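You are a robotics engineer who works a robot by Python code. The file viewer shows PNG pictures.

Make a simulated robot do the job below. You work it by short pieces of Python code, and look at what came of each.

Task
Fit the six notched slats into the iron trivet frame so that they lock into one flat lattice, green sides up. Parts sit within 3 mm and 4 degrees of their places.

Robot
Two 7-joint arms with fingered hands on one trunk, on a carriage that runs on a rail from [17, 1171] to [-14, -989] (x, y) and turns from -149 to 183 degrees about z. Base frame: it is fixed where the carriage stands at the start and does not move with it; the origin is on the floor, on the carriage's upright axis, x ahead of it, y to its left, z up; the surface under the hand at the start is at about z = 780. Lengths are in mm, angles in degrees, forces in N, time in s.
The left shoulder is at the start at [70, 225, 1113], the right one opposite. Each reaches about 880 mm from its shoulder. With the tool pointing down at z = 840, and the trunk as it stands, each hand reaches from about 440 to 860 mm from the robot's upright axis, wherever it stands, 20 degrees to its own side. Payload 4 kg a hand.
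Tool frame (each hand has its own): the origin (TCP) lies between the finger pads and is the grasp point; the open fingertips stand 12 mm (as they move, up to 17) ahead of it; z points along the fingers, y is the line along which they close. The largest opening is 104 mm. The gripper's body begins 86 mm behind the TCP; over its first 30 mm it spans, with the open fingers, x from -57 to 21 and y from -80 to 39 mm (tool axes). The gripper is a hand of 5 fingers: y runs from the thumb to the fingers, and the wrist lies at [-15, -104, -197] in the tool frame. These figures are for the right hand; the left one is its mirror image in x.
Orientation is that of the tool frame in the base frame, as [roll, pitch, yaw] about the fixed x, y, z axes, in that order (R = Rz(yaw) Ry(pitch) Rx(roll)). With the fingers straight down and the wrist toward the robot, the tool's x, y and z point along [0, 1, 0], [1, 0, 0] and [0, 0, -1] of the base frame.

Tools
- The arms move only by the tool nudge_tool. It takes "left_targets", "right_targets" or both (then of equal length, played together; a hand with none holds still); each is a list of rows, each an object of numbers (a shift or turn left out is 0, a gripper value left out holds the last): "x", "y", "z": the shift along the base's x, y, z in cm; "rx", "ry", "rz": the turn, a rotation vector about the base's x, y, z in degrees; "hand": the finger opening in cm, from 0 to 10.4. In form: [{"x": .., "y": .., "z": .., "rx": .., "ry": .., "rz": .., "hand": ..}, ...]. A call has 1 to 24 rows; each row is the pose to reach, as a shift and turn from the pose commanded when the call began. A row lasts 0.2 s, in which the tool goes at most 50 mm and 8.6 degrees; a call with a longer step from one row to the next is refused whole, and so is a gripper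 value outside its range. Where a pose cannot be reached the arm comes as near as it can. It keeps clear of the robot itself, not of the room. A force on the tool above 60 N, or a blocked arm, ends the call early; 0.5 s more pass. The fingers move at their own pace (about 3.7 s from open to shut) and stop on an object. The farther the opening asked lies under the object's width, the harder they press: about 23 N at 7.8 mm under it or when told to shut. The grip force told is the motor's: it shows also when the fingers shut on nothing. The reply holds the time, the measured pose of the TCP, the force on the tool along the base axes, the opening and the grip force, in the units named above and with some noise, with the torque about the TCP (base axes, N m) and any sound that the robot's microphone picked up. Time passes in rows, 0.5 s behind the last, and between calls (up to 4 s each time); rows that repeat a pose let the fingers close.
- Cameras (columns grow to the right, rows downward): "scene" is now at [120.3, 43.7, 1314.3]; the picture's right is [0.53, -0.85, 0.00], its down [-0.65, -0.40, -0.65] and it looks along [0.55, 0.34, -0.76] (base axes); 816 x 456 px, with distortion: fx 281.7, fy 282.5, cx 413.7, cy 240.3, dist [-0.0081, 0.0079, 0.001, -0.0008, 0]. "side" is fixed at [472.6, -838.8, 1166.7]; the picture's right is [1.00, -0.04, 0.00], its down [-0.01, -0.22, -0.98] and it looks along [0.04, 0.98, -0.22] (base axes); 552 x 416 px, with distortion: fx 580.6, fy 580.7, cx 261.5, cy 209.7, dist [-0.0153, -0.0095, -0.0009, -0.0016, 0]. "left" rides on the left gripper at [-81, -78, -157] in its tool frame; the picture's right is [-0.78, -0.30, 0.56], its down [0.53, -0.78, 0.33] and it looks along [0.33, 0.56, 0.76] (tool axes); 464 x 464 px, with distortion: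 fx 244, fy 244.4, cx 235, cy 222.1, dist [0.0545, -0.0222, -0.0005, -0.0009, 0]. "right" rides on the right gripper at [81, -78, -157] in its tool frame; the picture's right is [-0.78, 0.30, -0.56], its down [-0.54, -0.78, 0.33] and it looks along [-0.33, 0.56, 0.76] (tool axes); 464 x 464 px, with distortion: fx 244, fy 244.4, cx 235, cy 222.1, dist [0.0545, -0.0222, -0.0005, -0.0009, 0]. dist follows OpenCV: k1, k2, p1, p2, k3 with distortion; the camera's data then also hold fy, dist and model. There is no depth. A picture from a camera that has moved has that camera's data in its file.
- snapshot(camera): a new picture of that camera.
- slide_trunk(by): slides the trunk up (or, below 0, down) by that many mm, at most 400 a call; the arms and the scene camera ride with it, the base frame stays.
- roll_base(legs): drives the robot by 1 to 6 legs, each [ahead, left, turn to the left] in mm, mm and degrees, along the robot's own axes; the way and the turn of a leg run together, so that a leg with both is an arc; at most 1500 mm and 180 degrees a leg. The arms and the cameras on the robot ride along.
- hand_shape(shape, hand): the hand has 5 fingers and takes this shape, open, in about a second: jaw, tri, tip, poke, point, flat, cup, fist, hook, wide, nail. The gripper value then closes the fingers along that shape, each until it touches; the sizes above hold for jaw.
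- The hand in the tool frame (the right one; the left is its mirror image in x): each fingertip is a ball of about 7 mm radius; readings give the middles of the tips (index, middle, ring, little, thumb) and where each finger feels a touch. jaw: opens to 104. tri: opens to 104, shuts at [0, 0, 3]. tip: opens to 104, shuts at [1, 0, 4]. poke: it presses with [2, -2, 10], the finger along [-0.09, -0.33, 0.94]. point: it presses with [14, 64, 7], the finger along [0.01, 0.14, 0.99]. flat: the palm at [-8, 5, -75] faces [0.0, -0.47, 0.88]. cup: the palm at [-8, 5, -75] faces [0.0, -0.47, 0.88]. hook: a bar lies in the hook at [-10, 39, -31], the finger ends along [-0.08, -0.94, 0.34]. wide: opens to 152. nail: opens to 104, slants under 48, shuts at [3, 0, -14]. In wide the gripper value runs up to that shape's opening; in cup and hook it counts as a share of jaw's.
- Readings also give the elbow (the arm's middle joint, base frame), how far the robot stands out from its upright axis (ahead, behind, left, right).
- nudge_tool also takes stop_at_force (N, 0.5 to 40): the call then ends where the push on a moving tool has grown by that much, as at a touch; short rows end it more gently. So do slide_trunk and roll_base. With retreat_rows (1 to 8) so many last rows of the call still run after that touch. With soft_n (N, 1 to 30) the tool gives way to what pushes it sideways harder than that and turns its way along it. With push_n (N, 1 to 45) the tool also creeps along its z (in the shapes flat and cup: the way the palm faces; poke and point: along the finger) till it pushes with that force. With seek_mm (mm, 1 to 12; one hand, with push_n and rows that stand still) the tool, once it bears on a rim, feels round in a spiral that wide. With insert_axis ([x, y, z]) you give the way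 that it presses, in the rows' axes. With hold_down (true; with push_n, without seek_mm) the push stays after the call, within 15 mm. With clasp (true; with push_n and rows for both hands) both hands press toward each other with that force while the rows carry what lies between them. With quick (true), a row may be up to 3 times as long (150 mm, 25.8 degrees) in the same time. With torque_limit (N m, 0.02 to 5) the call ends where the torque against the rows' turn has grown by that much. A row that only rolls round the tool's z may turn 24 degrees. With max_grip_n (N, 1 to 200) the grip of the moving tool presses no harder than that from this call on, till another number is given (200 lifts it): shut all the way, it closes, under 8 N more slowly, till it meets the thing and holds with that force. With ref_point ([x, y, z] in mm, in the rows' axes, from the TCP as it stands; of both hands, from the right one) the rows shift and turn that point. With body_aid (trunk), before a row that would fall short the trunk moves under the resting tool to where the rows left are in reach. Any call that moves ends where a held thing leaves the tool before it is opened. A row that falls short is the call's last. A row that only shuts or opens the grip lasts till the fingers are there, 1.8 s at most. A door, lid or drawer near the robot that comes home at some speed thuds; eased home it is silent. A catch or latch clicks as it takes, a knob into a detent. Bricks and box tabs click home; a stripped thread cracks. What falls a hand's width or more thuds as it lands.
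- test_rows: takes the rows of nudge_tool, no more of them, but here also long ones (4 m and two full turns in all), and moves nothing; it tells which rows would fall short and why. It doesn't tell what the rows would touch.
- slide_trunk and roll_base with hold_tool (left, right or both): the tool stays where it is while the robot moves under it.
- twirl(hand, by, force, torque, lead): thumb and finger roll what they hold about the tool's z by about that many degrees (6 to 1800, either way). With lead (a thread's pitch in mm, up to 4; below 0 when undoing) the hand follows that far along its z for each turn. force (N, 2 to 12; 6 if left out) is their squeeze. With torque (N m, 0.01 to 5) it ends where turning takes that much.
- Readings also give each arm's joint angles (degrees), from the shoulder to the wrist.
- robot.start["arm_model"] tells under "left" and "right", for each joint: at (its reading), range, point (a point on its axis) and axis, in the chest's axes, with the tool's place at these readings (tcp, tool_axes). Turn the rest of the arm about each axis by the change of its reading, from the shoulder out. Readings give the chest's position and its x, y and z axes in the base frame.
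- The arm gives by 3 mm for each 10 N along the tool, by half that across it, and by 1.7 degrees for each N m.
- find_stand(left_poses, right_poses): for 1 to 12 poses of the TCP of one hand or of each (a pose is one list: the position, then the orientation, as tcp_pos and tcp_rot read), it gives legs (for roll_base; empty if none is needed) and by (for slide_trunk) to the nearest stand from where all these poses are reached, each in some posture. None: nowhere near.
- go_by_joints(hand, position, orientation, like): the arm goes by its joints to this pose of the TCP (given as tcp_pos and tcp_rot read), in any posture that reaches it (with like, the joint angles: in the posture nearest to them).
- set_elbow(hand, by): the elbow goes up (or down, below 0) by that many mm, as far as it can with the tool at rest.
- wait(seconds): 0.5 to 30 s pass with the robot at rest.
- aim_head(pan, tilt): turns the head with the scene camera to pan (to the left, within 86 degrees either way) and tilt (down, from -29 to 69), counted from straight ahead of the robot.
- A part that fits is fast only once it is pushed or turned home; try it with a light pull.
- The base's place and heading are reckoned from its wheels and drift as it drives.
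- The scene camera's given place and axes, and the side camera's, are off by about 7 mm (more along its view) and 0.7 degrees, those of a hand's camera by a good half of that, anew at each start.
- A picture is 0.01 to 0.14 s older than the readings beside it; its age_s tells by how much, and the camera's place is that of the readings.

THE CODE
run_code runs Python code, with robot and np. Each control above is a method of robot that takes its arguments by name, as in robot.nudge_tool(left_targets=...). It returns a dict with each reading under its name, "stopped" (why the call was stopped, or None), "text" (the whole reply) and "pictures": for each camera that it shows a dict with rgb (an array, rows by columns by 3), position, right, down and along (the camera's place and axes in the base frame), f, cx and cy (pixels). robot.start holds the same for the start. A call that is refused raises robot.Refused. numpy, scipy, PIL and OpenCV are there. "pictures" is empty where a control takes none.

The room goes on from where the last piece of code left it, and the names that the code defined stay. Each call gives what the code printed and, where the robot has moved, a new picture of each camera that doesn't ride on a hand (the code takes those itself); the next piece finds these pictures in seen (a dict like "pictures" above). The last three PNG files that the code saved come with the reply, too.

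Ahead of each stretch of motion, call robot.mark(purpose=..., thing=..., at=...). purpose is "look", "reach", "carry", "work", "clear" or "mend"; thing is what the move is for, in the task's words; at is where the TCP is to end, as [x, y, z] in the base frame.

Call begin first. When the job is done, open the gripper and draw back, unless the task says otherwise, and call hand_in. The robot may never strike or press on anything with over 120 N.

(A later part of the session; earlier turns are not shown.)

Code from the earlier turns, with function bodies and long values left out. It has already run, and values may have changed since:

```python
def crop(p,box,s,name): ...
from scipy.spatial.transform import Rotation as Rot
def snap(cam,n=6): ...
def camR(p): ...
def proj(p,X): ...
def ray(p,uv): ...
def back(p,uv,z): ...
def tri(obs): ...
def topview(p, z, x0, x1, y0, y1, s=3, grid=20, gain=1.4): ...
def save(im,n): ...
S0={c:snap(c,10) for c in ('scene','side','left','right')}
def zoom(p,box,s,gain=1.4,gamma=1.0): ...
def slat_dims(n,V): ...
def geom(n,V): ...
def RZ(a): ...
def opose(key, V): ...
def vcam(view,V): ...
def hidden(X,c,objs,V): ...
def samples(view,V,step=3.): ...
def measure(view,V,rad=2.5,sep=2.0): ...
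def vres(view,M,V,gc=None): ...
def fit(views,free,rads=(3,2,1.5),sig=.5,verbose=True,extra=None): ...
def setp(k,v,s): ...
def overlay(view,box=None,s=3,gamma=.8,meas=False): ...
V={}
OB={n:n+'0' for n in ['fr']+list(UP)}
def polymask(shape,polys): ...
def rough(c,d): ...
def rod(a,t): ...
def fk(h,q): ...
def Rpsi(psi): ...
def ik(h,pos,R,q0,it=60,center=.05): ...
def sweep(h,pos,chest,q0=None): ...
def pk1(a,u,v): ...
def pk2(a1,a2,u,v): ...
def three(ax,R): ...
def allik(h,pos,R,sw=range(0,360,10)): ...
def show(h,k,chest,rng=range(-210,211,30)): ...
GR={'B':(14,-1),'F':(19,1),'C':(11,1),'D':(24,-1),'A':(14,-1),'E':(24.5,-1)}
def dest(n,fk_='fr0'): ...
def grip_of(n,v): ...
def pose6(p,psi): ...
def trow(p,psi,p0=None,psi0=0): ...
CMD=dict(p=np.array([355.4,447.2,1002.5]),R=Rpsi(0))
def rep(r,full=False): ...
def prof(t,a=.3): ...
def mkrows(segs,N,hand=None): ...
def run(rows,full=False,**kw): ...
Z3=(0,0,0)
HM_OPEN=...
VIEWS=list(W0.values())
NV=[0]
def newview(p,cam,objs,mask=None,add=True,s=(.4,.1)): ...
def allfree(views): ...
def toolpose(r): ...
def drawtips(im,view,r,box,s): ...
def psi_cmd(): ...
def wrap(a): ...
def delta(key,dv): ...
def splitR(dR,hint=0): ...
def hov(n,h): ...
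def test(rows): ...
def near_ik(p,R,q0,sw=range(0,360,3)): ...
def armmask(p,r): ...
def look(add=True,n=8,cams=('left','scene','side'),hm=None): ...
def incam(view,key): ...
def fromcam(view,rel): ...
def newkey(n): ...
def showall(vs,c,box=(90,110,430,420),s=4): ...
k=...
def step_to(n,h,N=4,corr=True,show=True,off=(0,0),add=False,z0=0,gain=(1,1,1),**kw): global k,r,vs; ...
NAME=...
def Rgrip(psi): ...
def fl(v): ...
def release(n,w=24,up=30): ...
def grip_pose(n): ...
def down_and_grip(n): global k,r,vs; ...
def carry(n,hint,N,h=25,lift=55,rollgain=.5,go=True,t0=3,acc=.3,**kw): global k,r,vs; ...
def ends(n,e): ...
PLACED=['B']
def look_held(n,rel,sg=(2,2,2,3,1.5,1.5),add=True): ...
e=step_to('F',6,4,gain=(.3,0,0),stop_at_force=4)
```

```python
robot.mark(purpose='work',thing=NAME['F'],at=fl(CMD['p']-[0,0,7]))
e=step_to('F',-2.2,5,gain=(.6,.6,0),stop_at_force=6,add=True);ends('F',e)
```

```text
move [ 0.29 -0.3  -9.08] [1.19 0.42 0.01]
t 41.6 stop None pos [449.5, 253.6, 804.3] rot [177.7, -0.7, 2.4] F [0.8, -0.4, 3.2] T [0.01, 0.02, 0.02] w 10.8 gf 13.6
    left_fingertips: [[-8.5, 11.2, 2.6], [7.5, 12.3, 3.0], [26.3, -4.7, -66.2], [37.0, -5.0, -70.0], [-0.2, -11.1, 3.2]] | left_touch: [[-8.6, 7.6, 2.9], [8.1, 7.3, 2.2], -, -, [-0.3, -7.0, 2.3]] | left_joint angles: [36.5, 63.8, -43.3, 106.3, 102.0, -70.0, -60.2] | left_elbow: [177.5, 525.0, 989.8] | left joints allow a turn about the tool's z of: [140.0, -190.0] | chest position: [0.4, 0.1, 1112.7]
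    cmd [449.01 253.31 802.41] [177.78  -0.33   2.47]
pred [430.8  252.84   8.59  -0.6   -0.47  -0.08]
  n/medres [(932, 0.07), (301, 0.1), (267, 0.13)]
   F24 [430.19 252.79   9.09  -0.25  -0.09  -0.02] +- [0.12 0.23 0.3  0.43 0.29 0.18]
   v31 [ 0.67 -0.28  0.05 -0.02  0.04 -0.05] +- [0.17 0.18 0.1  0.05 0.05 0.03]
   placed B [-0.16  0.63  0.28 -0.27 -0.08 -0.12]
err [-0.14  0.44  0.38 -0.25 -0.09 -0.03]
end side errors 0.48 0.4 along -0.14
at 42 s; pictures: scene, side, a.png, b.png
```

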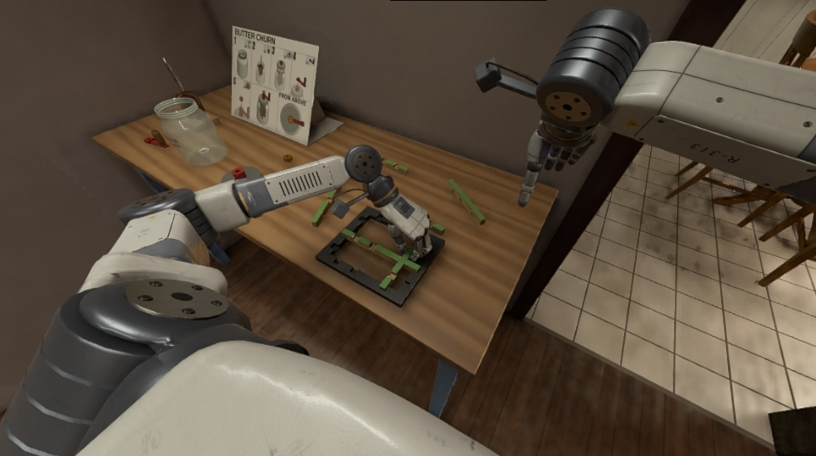

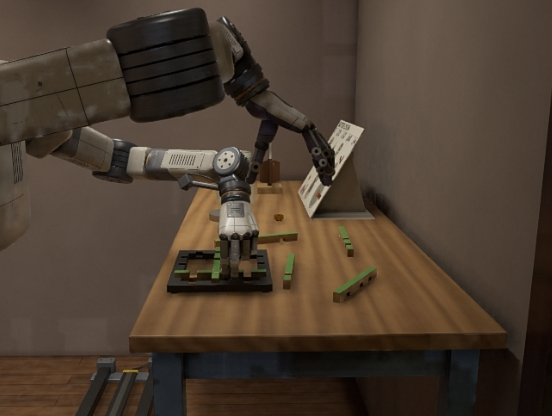

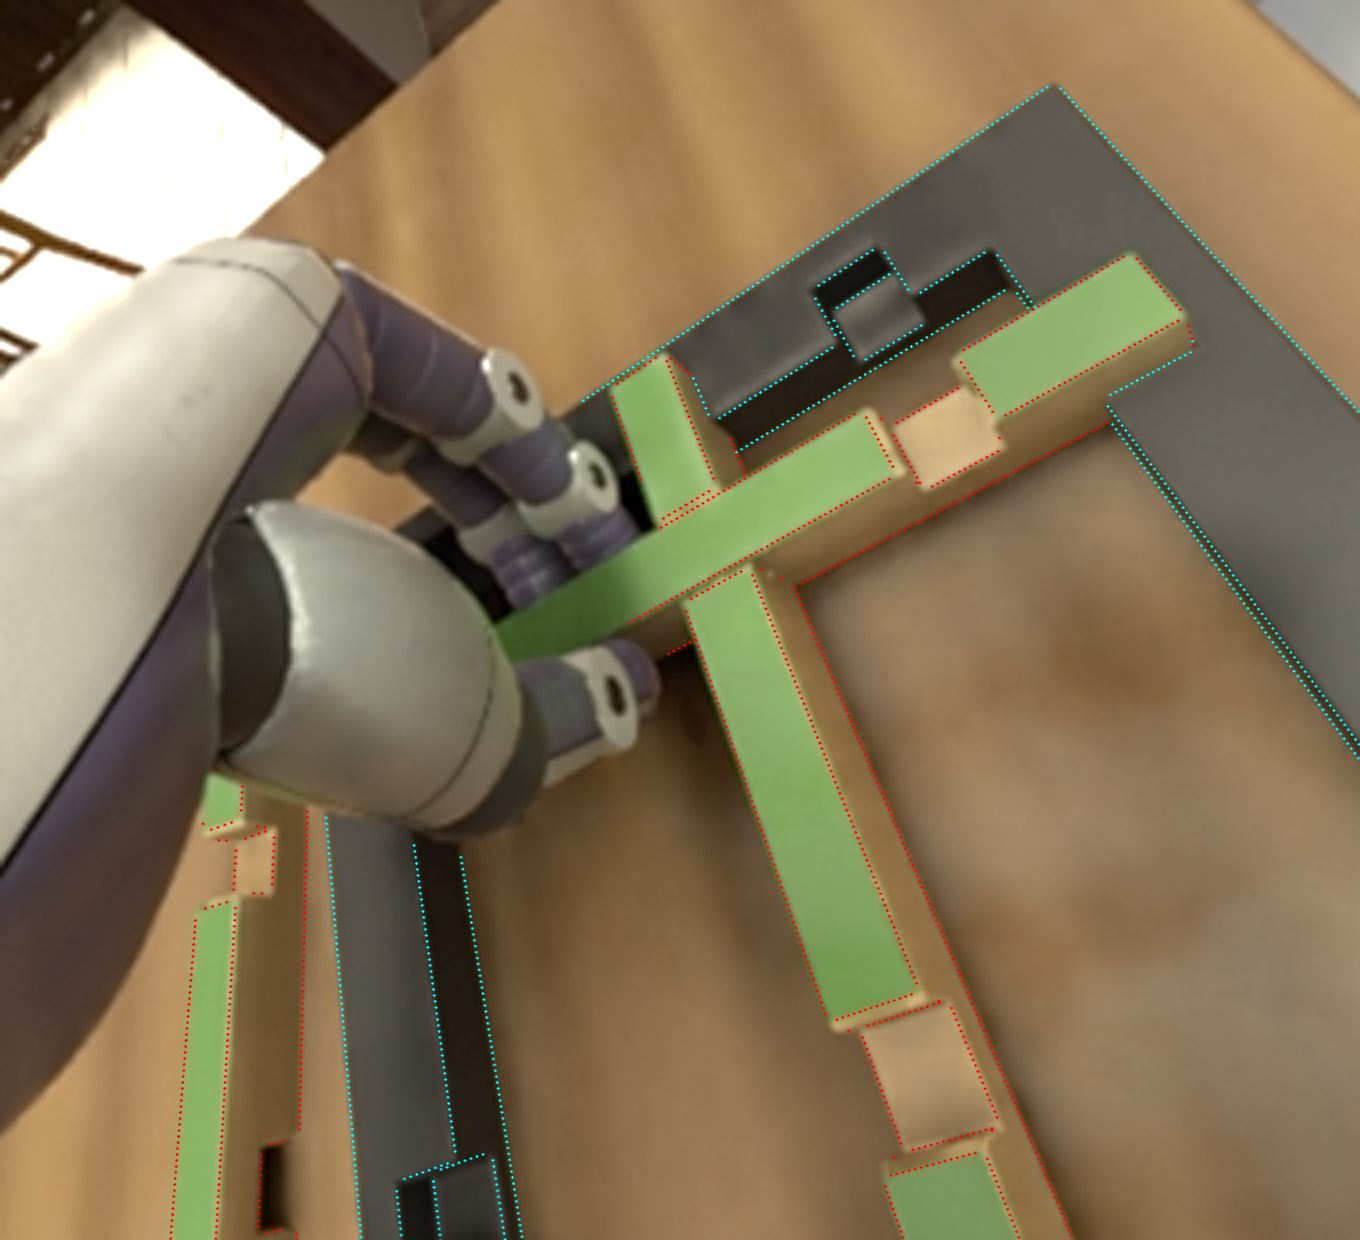

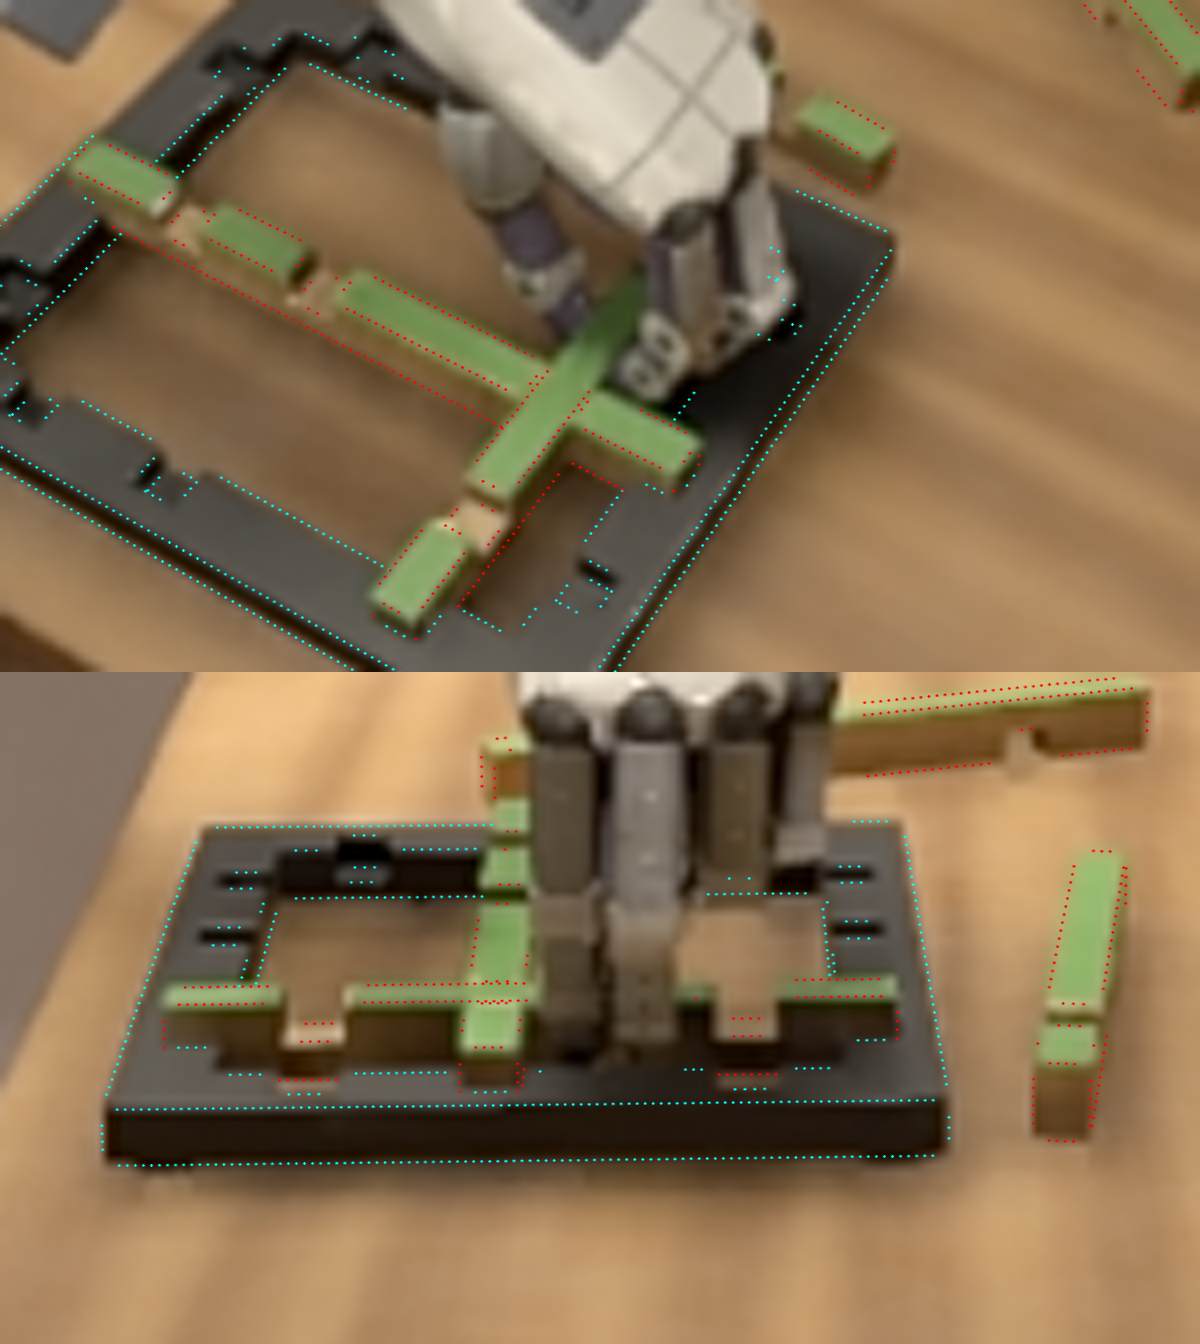

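```python
def release(n,w=20,up=32):
    robot.mark(purpose='clear',thing=NAME[n],at=fl(CMD['p']+[0,0,up+1.5]))
    r=run(mkrows([([0,0,1.5],Z3,0,2),([0,0,up],Z3,3,7)],7,hand=w));PLACED.append(n);return r
r=release('F')
def grip_pose(n):
    p,psi=grip_of(n,V[OB[n]]);psi+=1.2
    return p+RZ(psi)@[-1.2,0,0.6],psi
p,psi=grip_pose('C')
robot.mark(purpose='reach',thing=NAME['C'],at=fl(p))
r=robot.roll_base(legs=[[0.6,45,0]]);rep(r,True)
```

```text
t 44.2 stop None pos [448.6, 253.2, 834.4] rot [177.7, -0.6, 2.4] F [0.1, -0.1, -0.4] T [0.01, 0.02, -0.02] w 18.7 gf 0.1
    left_fingertips: [[-8.7, 15.8, 4.3], [8.1, 17.6, 4.4], [23.8, -7.2, -56.0], [36.1, -8.2, -61.5], [0.0, -17.0, 2.5]] | left_joint angles: [39.1, 64.7, -41.8, 108.1, 103.6, -72.8, -57.4] | left_elbow: [178.6, 527.7, 1000.1] | left joints allow a turn about the tool's z of: [140.0, -190.0] | chest position: [0.8, 0.3, 1112.6]
    cmd [449.01 253.31 835.91] [177.78  -0.33   2.47]
time_s: 45.7
left_tcp_pos: [448.6, 296.9, 835.8]
left_tcp_rot: [177.9, -0.2, 2.3]
left_contact_force: [-0.3, 0.1, 0.4]
left_torque: [0.0, -0.01, -0.01]
left_grip_width: 18.7
left_grip_force: 0.1
left_shape: tri
left_fingertips: [[-8.7, 15.8, 4.3], [8.1, 17.6, 4.4], [23.8, -7.2, -56.0], [36.1, -8.2, -61.5], [0.0, -17.0, 2.5]]
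left_joint angles: [39.3, 64.6, -41.8, 107.9, 103.7, -73.1, -57.2]
left_elbow: [182.1, 572.6, 1001.9]
right_tcp_pos: [545.9, 109.2, 1024.5]
right_tcp_rot: [180.0, 0.0, 89.9]
right_contact_force: [-0.7, -1.0, 0.8]
right_torque: [-0.01, 0.0, -0.03]
right_grip_width: 103.5
right_grip_force: 0.0
right_shape: jaw
right_fingertips: [[6.2, 58.1, 2.9], [-11.1, 59.6, 4.4], [-27.9, 59.1, 0.2], [-43.2, 56.8, -18.2], [0.6, -59.3, 1.7]]
right_joint angles: [102.2, 10.4, -85.6, 95.4, -114.2, 91.9, -96.3]
right_elbow: [402.2, -221.3, 1186.1]
trunk travel left (down, up): [-609.0, 331.0]
robot x, y, heading: [5.4, 46.1, 0.4]
stands out: [621.0, 228.0, 1348.0, 1255.0]
chest position: [1.7, 44.4, 1113.7]
chest axes: [[1.0, -0.0003, 0.0001], [0.0003, 1.0, 0.001], [-0.0001, -0.001, 1.0]]
head pan, tilt: [31.8, 49.5]
at 46 s; pictures: scene, side
```

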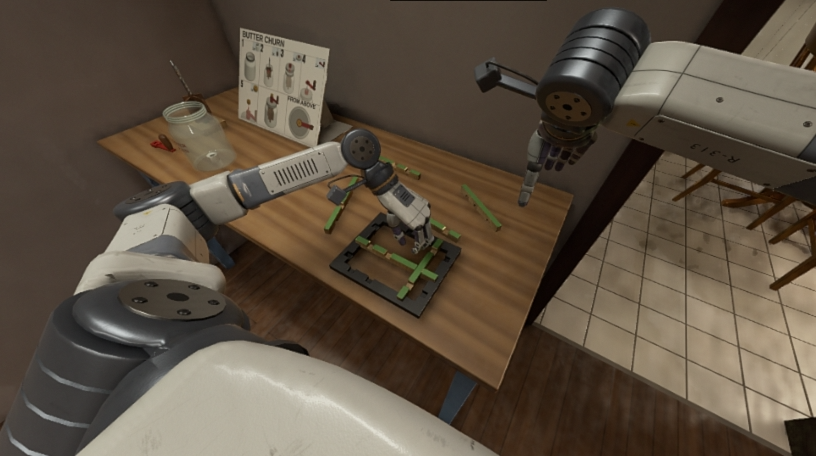

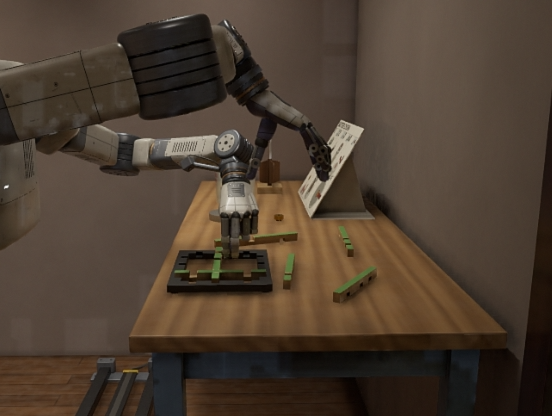

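```python
def vcam(view,V):
    p=dict(view['p']);R=camR(p);pos=np.array(p['position'],float)
    for k in view['ck']:
        d=V[k]
        if k.startswith('base'):
            Q=Rot.from_rotvec(d[3:],degrees=True).as_matrix();c=np.array([430,320,800.]);pos=c+Q@(pos-c)+d[:3];R=R@Q.T
        else: pos=pos+R.T@d[:3]; R=Rot.from_rotvec(d[3:],degrees=True).as_matrix()@R
    p['position']=pos;p['right'],p['down'],p['along']=R;return p
BASE=['base1'];setp('base1',np.zeros(6),[2,2,.7,.05,.05,.3]);setp('base1s',np.zeros(6),[2,2,.7,.05,.05,.3])
def newview(p,cam,objs,mask=None,add=True,s=(.5,.1)):
    ck=['m_'+cam]
    if cam!='side':
        NV[0]+=1;k=f'v{NV[0]}';setp(k,np.zeros(6),[s[0]]*3+[s[1]]*3);ck+=[k,BASE[0]]
    else:
        for a in ('position','right','down','along'): p[a]=S0['side'][a]
    v=dict(p=p,ck=ck,objs=dict(objs),mask=mask)
    if add: VIEWS.append(v)
    return v
def look_free(hm=None,add=True,extra=(),cams=('left','scene','side')):
    ks=[]
    for m in PLACED:
        km=newkey(m);setp(km,np.r_[V[OB[m]][:2],8.9,0,0,V[OB[m]][5]],[.5,.5,1,1,.5,.2]);OB[m]=km;ks.append(km)
    vs=look(add,hm=HM_OPEN if hm is None else hm,cams=cams)
    fit(vs,[v['ck'][1] for v in vs if len(v['ck'])>1]+ks+list(extra),rads=(4,3,2,1.5,1.2),verbose=[vs[0]['ck'][1]]+list(extra))
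    for m in PLACED: print('   placed',m,V[OB[m]]-hov(m,0))
    return vs
vs=look_free(extra=['base1']);showall(vs,CMD['p'])
CH=np.array([1.5,44.4,1113.3])
CMD['p']=CMD['p']+[0.7,44.1,.8]+V['base1'][:3]
p,psi=grip_pose('C')
d=p+[0,0,28]-CMD['p'];tl,a=splitR(Rgrip(psi)@CMD['R'].T);print(d,tl,a)
segs=[(Z3,tl,0,12),([0,0,20],Z3,0,5),([d[0],d[1],0],(0,0,a),0,15),([0,0,d[2]-20],Z3,10,16)]
test(mkrows(segs+[([0,0,-28],Z3,16,20)],20))
```

```text
n/medres [(953, 0.08), (361, 0.1), (313, 0.13)]
   v33 [-0.02 -0.44 -0.11  0.04  0.07 -0.07] +- [0.42 0.41 0.41 0.06 0.06 0.06]
   base1 [-0.31 -0.74  0.16  0.01 -0.02  0.07] +- [0.44 0.48 0.39 0.04 0.04 0.07]
   placed B [-0.2   0.43  0.18 -0.32 -0.14 -0.12]
   placed F [-0.15  0.35  0.25 -0.01 -0.08 -0.01]
[280.47 252.4  -10.93] [-0.2   0.32 -0.  ] 84.89350135600012
every row is in reach
at 46 s; pictures: scene, side, a.png, b.png
```

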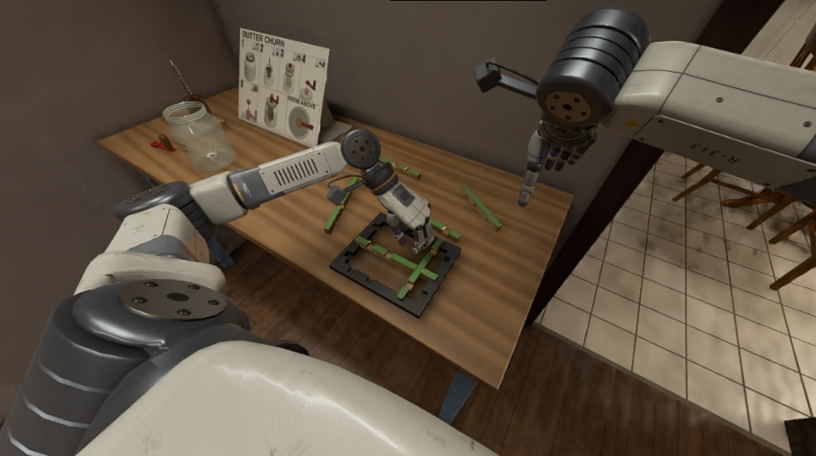

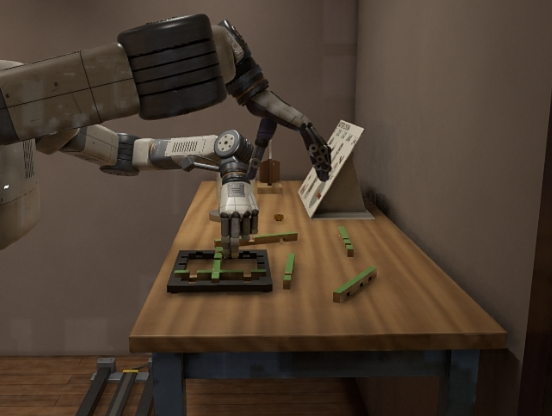

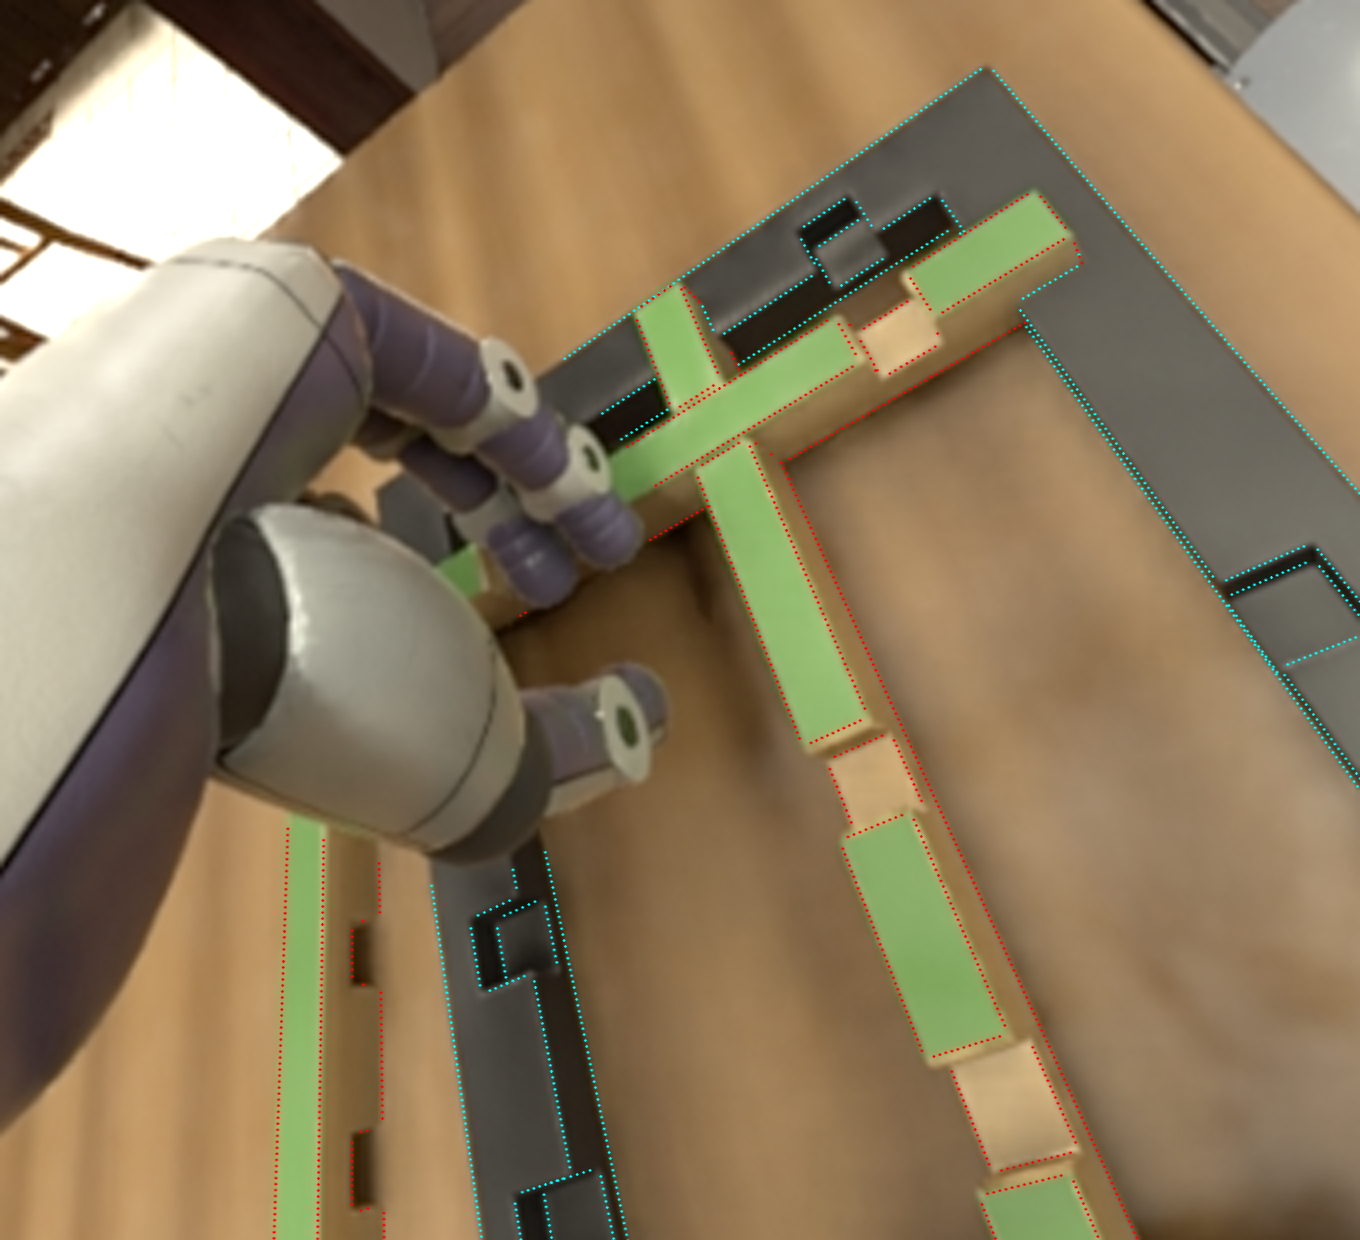

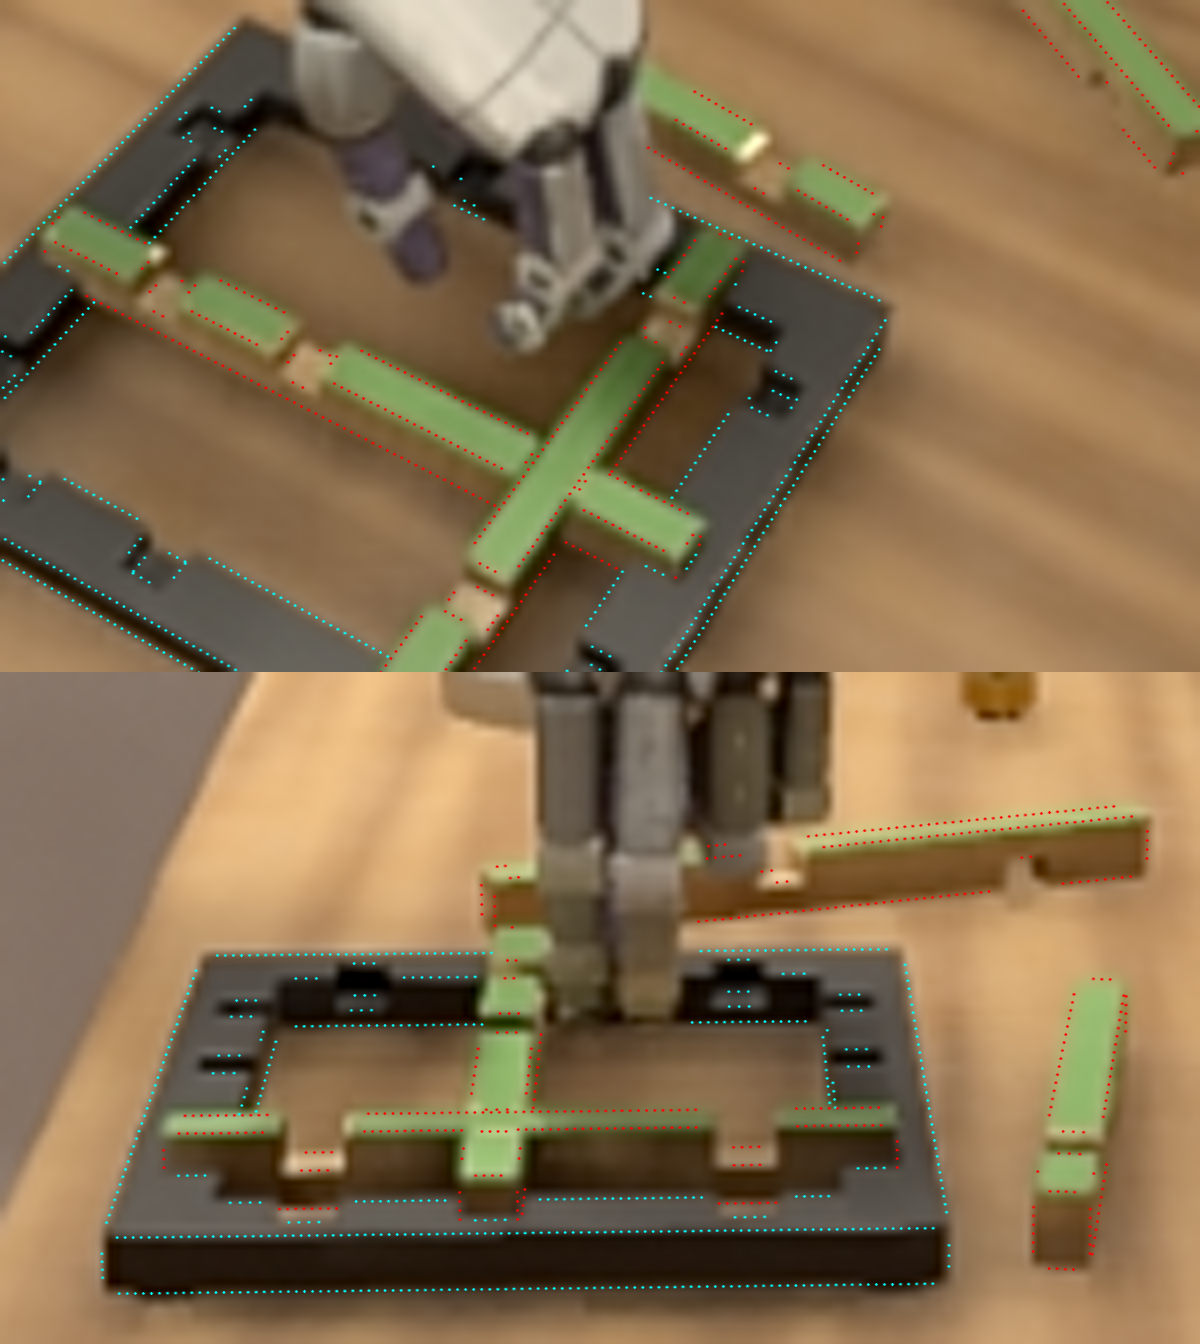

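```python
def test_seq(ns,lift=55):
    rows=[]
    def row(p,psi): 
        rv=Rot.from_matrix(Rgrip(psi)@CMD['R'].T).as_rotvec(degrees=True);d=(p-CMD['p'])/10
        rows.append(dict(zip(('x','y','z','rx','ry','rz'),fl([*d,*rv]))))
    up=np.array([0,0,lift]);pp,ps=CMD['p'],PSI[0]
    for n in ns:
        p,a=grip_pose(n);q,b=grip_of(n,dest(n));a=PICK[n]+wrap(a-PICK[n])
        row((pp+p+up)/2+[0,0,10],(ps+a)/2);row(p+[0,0,28],a);row(p,a);row(p+up,a);row((p+q)/2+up,(a+b)/2);row(q+[0,0,45],b);row(q,b);row(q+[0,0,33],b);pp,ps=q+[0,0,33],b
    return test(rows)
PICK={'C':-4,'D':-8,'A':109,'E':-35};PSI=[-88]
ok=test_seq('C')
if ok:
    r=run(mkrows(segs,16,hand=24))
    vs=look_free();showall(vs,CMD['p'])
```

```text
every row is in reach
t 49.4 stop None pos [730.3, 550.3, 823.9] rot [177.7, 0.1, 87.2] F [0.2, 0.0, 0.7] T [0.0, 0.01, -0.02] w 23.0 gf 0.1
    left_fingertips: [[-8.5, 18.5, 3.9], [7.7, 18.2, 3.6], [23.8, -7.2, -56.0], [36.1, -8.2, -61.5], [-0.8, -19.3, 2.9]] | left_joint angles: [64.1, 43.7, -44.9, 41.0, 68.6, -54.3, -16.8] | left_elbow: [310.8, 491.5, 1015.1] | left joints allow a turn about the tool's z of: [20.0, -90.0] | chest position: [0.9, 44.8, 1114.4]
    cmd [729.87 549.07 825.94] [177.6    0.    87.37]
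  n/medres [(157, 0.06), (493, 0.08), (352, 0.14)]
   v35 [ 0.11 -0.03 -0.21 -0.01 -0.03  0.03] +- [0.3  0.28 0.3  0.08 0.08 0.06]
   placed B [-0.28  0.53  0.02  0.17  0.12 -0.1 ]
   placed F [-0.09  0.32  0.3   1.07 -0.1   0.02]
at 49 s; pictures: scene, side, a.png, b.png
```

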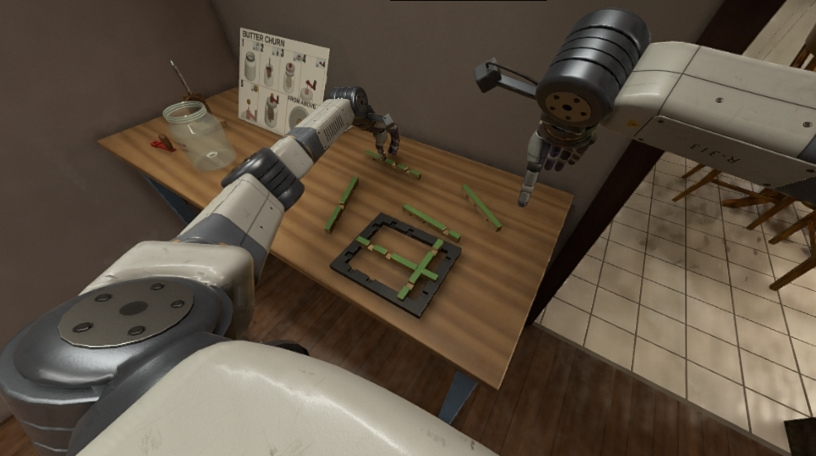

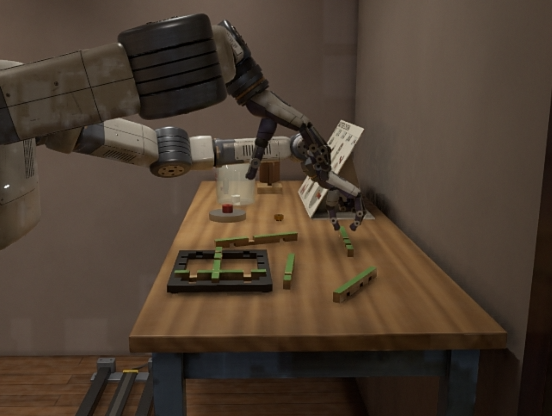

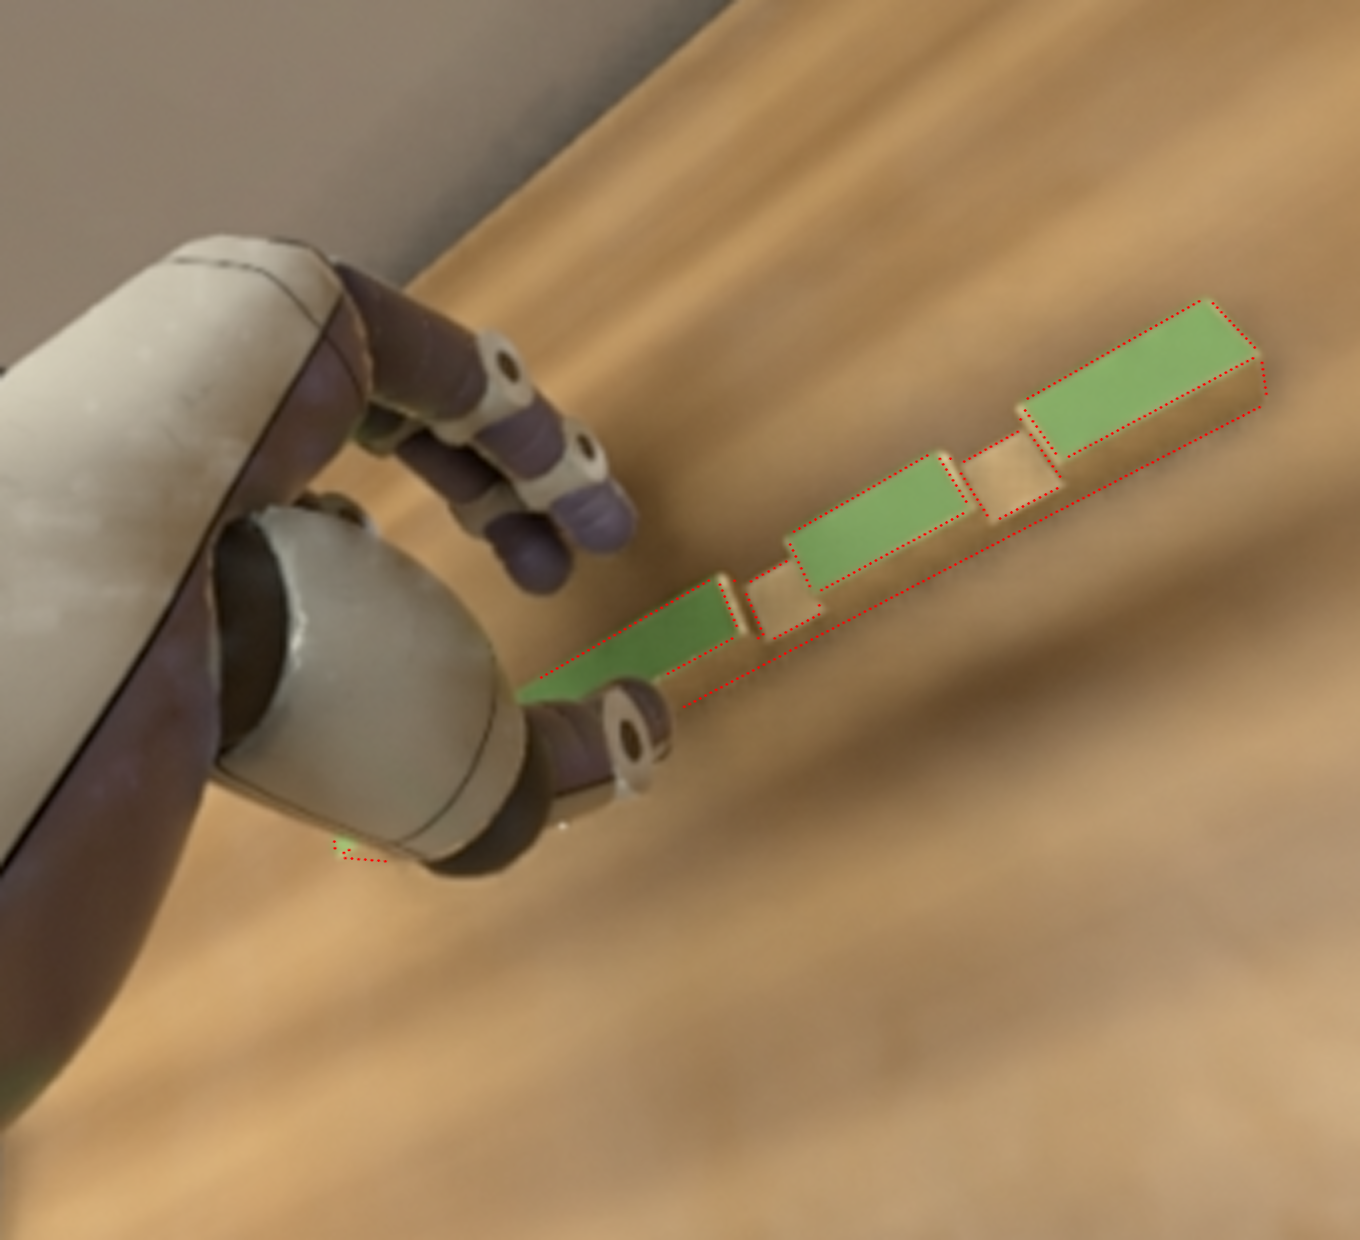

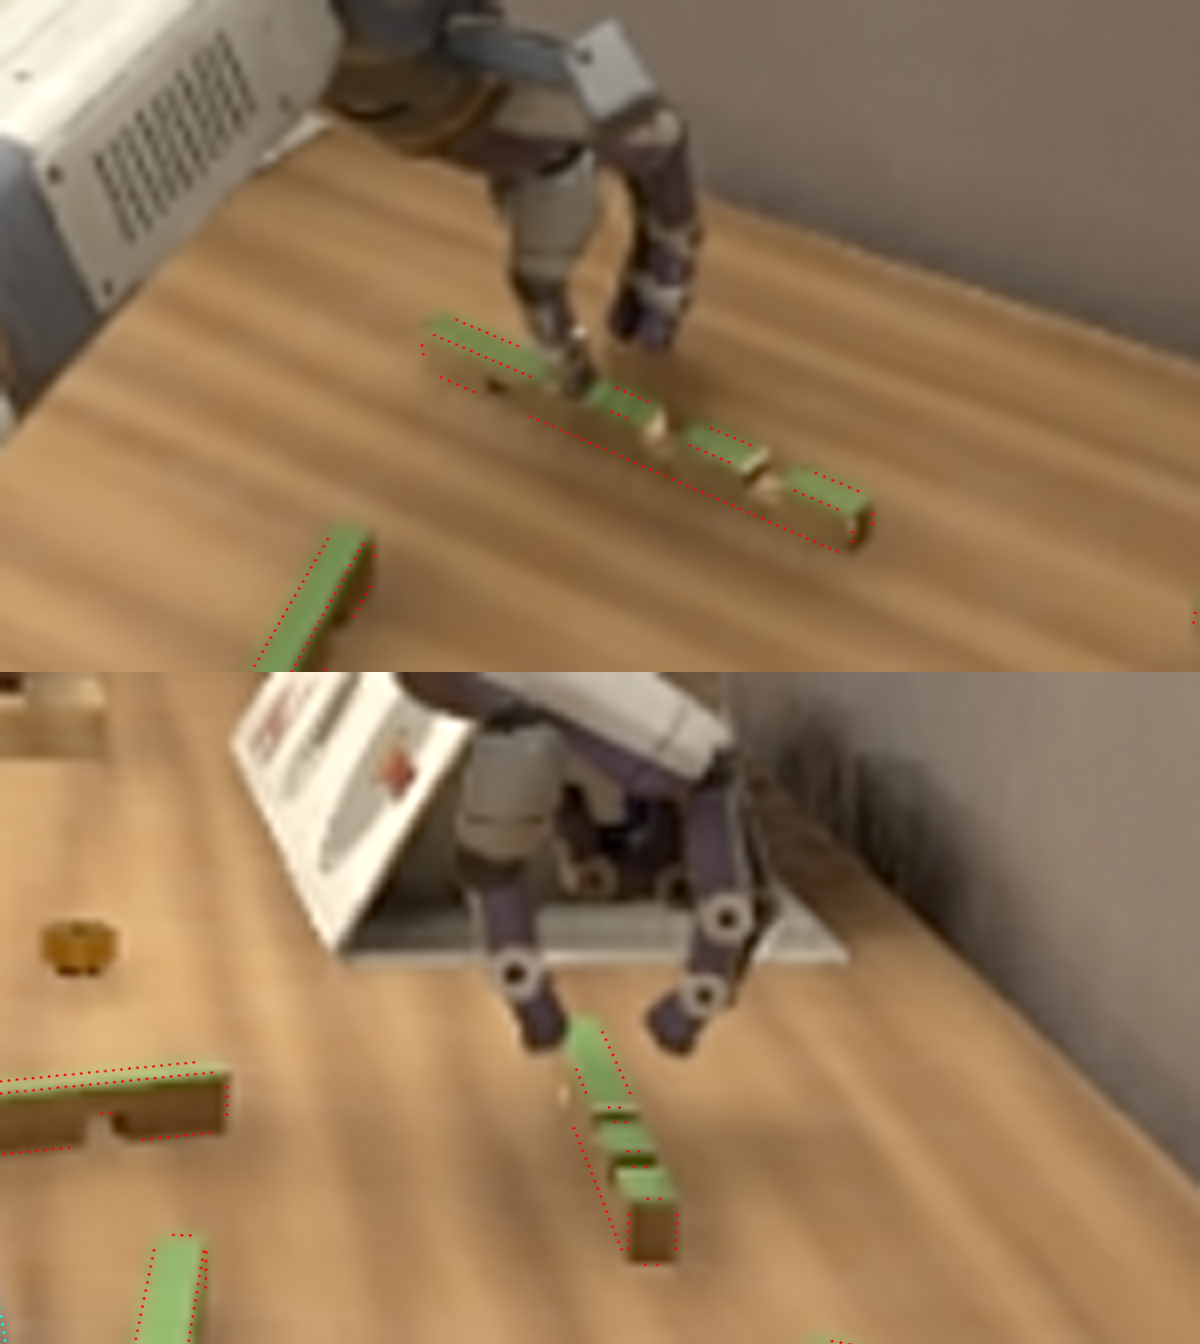

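```python
TC=[];TR=[]
for v in VIEWS:
    if v['ck'][0]=='m_left' and 'r' in v:
        c=vcam(dict(p=v['p'],ck=['m_left']),V);t,R=toolpose(v['r']);TC.append(camR(c)@(t-c['position']));TR.append(camR(c)@R)
print(np.mean(TC,0),np.std(TC,0));TC=np.mean(TC,0);TR=Rot.from_matrix(TR).mean().as_matrix()
def truetool(v):
    c=vcam(v,V);return c['position']+camR(c).T@TC,camR(c).T@TR
def intool(v,key,n):
    t,R=truetool(v);Rs,ts=opose(key,V);return R.T@(ts+Rs@[GR[n][0],0,13]-t)
for v in VIEWS:
    if v['ck'][0]=='m_left' and 'r' in v and v['r']['left_grip_force']>5:
        n='F' if v['objs']['F']!='F0' else 'B';print(v['objs'][n],intool(v,v['objs'][n],n))
print('true',truetool(vs[0])[0],'cmd',CMD['p'])
def down_and_grip(n,f=16):
    global vs,k,r
    CMD['p']=truetool(vs[0])[0]
    p,psi=grip_pose(n);d=p-CMD['p'];rv=Rot.from_matrix(Rgrip(psi)@CMD['R'].T).as_rotvec(degrees=True);print(d,rv)
    robot.mark(purpose='reach',thing=NAME[n],at=fl(p))
    r=run(mkrows([([d[0],d[1],0],rv,0,2),([0,0,d[2]],Z3,0,5)],5))
    if r['stopped'] or abs(r['left_contact_force'][2])>3: print('CONTACT');return
    r=run([dict(hand=0)],max_grip_n=f)
    k=newkey(n);setp(k,V[OB[n]],[3,3,.3,3,.3,2]);OB[n]=k;print('was',V[k])
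    vs=look(add=False);fit(vs,[k,vs[0]['ck'][1],vs[1]['ck'][1]],rads=(4,3,2,1.5,1.2));showall(vs,CMD['p'])
    CMD['p']=truetool(vs[0])[0];print('in tool',intool(vs[0],k,n))
down_and_grip('C')
```

```text
[  1.93  33.23 188.08] [0.85 1.06 0.38]
B11 [1.76 0.96 5.33]
B12 [1.54 0.82 5.01]
B15 [1.56 0.8  4.65]
F17 [0.82 1.08 2.52]
F18 [1.02 0.87 2.29]
F24 [0.62 0.55 1.73]
true [730.02 549.58 824.71] cmd [729.87 549.07 825.94]
[ -0.15  -0.51 -26.77] [ 0. -0. -0.]
t 50.8 stop None pos [729.4, 549.6, 798.0] rot [177.7, 0.1, 87.2] F [-0.3, -1.4, 0.8] T [0.02, -0.01, 0.05] w 23.0 gf 0.1
    left_fingertips: [[-8.5, 18.5, 3.9], [7.7, 18.2, 3.6], [23.8, -7.2, -56.0], [36.1, -8.2, -61.5], [-0.8, -19.3, 2.9]] | left_joint angles: [62.3, 42.2, -44.2, 38.2, 69.2, -51.5, -19.1] | left_elbow: [309.8, 487.4, 1002.8] | left joints allow a turn about the tool's z of: [10.0, -80.0] | chest position: [0.9, 44.8, 1114.4]
    cmd [729.87 549.07 797.94] [177.6    0.    87.37]
t 52.4 stop None pos [729.2, 549.8, 797.7] rot [177.7, 0.1, 87.2] F [-0.7, 0.0, -1.2] T [0.0, 0.0, -0.04] w 9.4 gf 16.2
    left_mean force: [-0.04, -0.12, 0.17] | left_fingertips: [[-8.4, 10.7, 3.9], [9.5, 10.7, 3.8], [25.0, -6.9, -60.9], [36.6, -7.2, -66.9], [-0.2, -12.9, 2.2]] | left_touch: [[-8.2, 6.0, 3.7], [8.6, 5.9, 3.0], -, -, [0.0, -8.0, 2.8]] | left_joint angles: [62.3, 42.2, -44.2, 38.2, 69.2, -51.5, -19.1] | left_elbow: [309.8, 487.4, 1002.8] | left joints allow a turn about the tool's z of: [10.0, -80.0] | chest position: [1.0, 44.8, 1114.4]
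    cmd [729.87 549.07 797.94] [177.6    0.    87.37]
was [730.34 538.04   0.     0.     0.    86.17]
  n/medres [(149, 0.06), (486, 0.08), (351, 0.14)]
   C30 [729.03 538.67   0.09   1.48   0.05  88.43] +- [0.45 0.56 0.25 0.49 0.14 0.13]
   v37 [ 0.21  0.14  0.2   0.01 -0.02 -0.01] +- [0.42 0.4  0.38 0.09 0.09 0.09]
   v38 [-0.04 -0.19  0.38 -0.    0.02 -0.05] +- [0.42 0.42 0.33 0.04 0.03 0.05]
in tool [-0.38 -0.29  3.37]
at 52 s; pictures: scene, side, a.png, b.png
```

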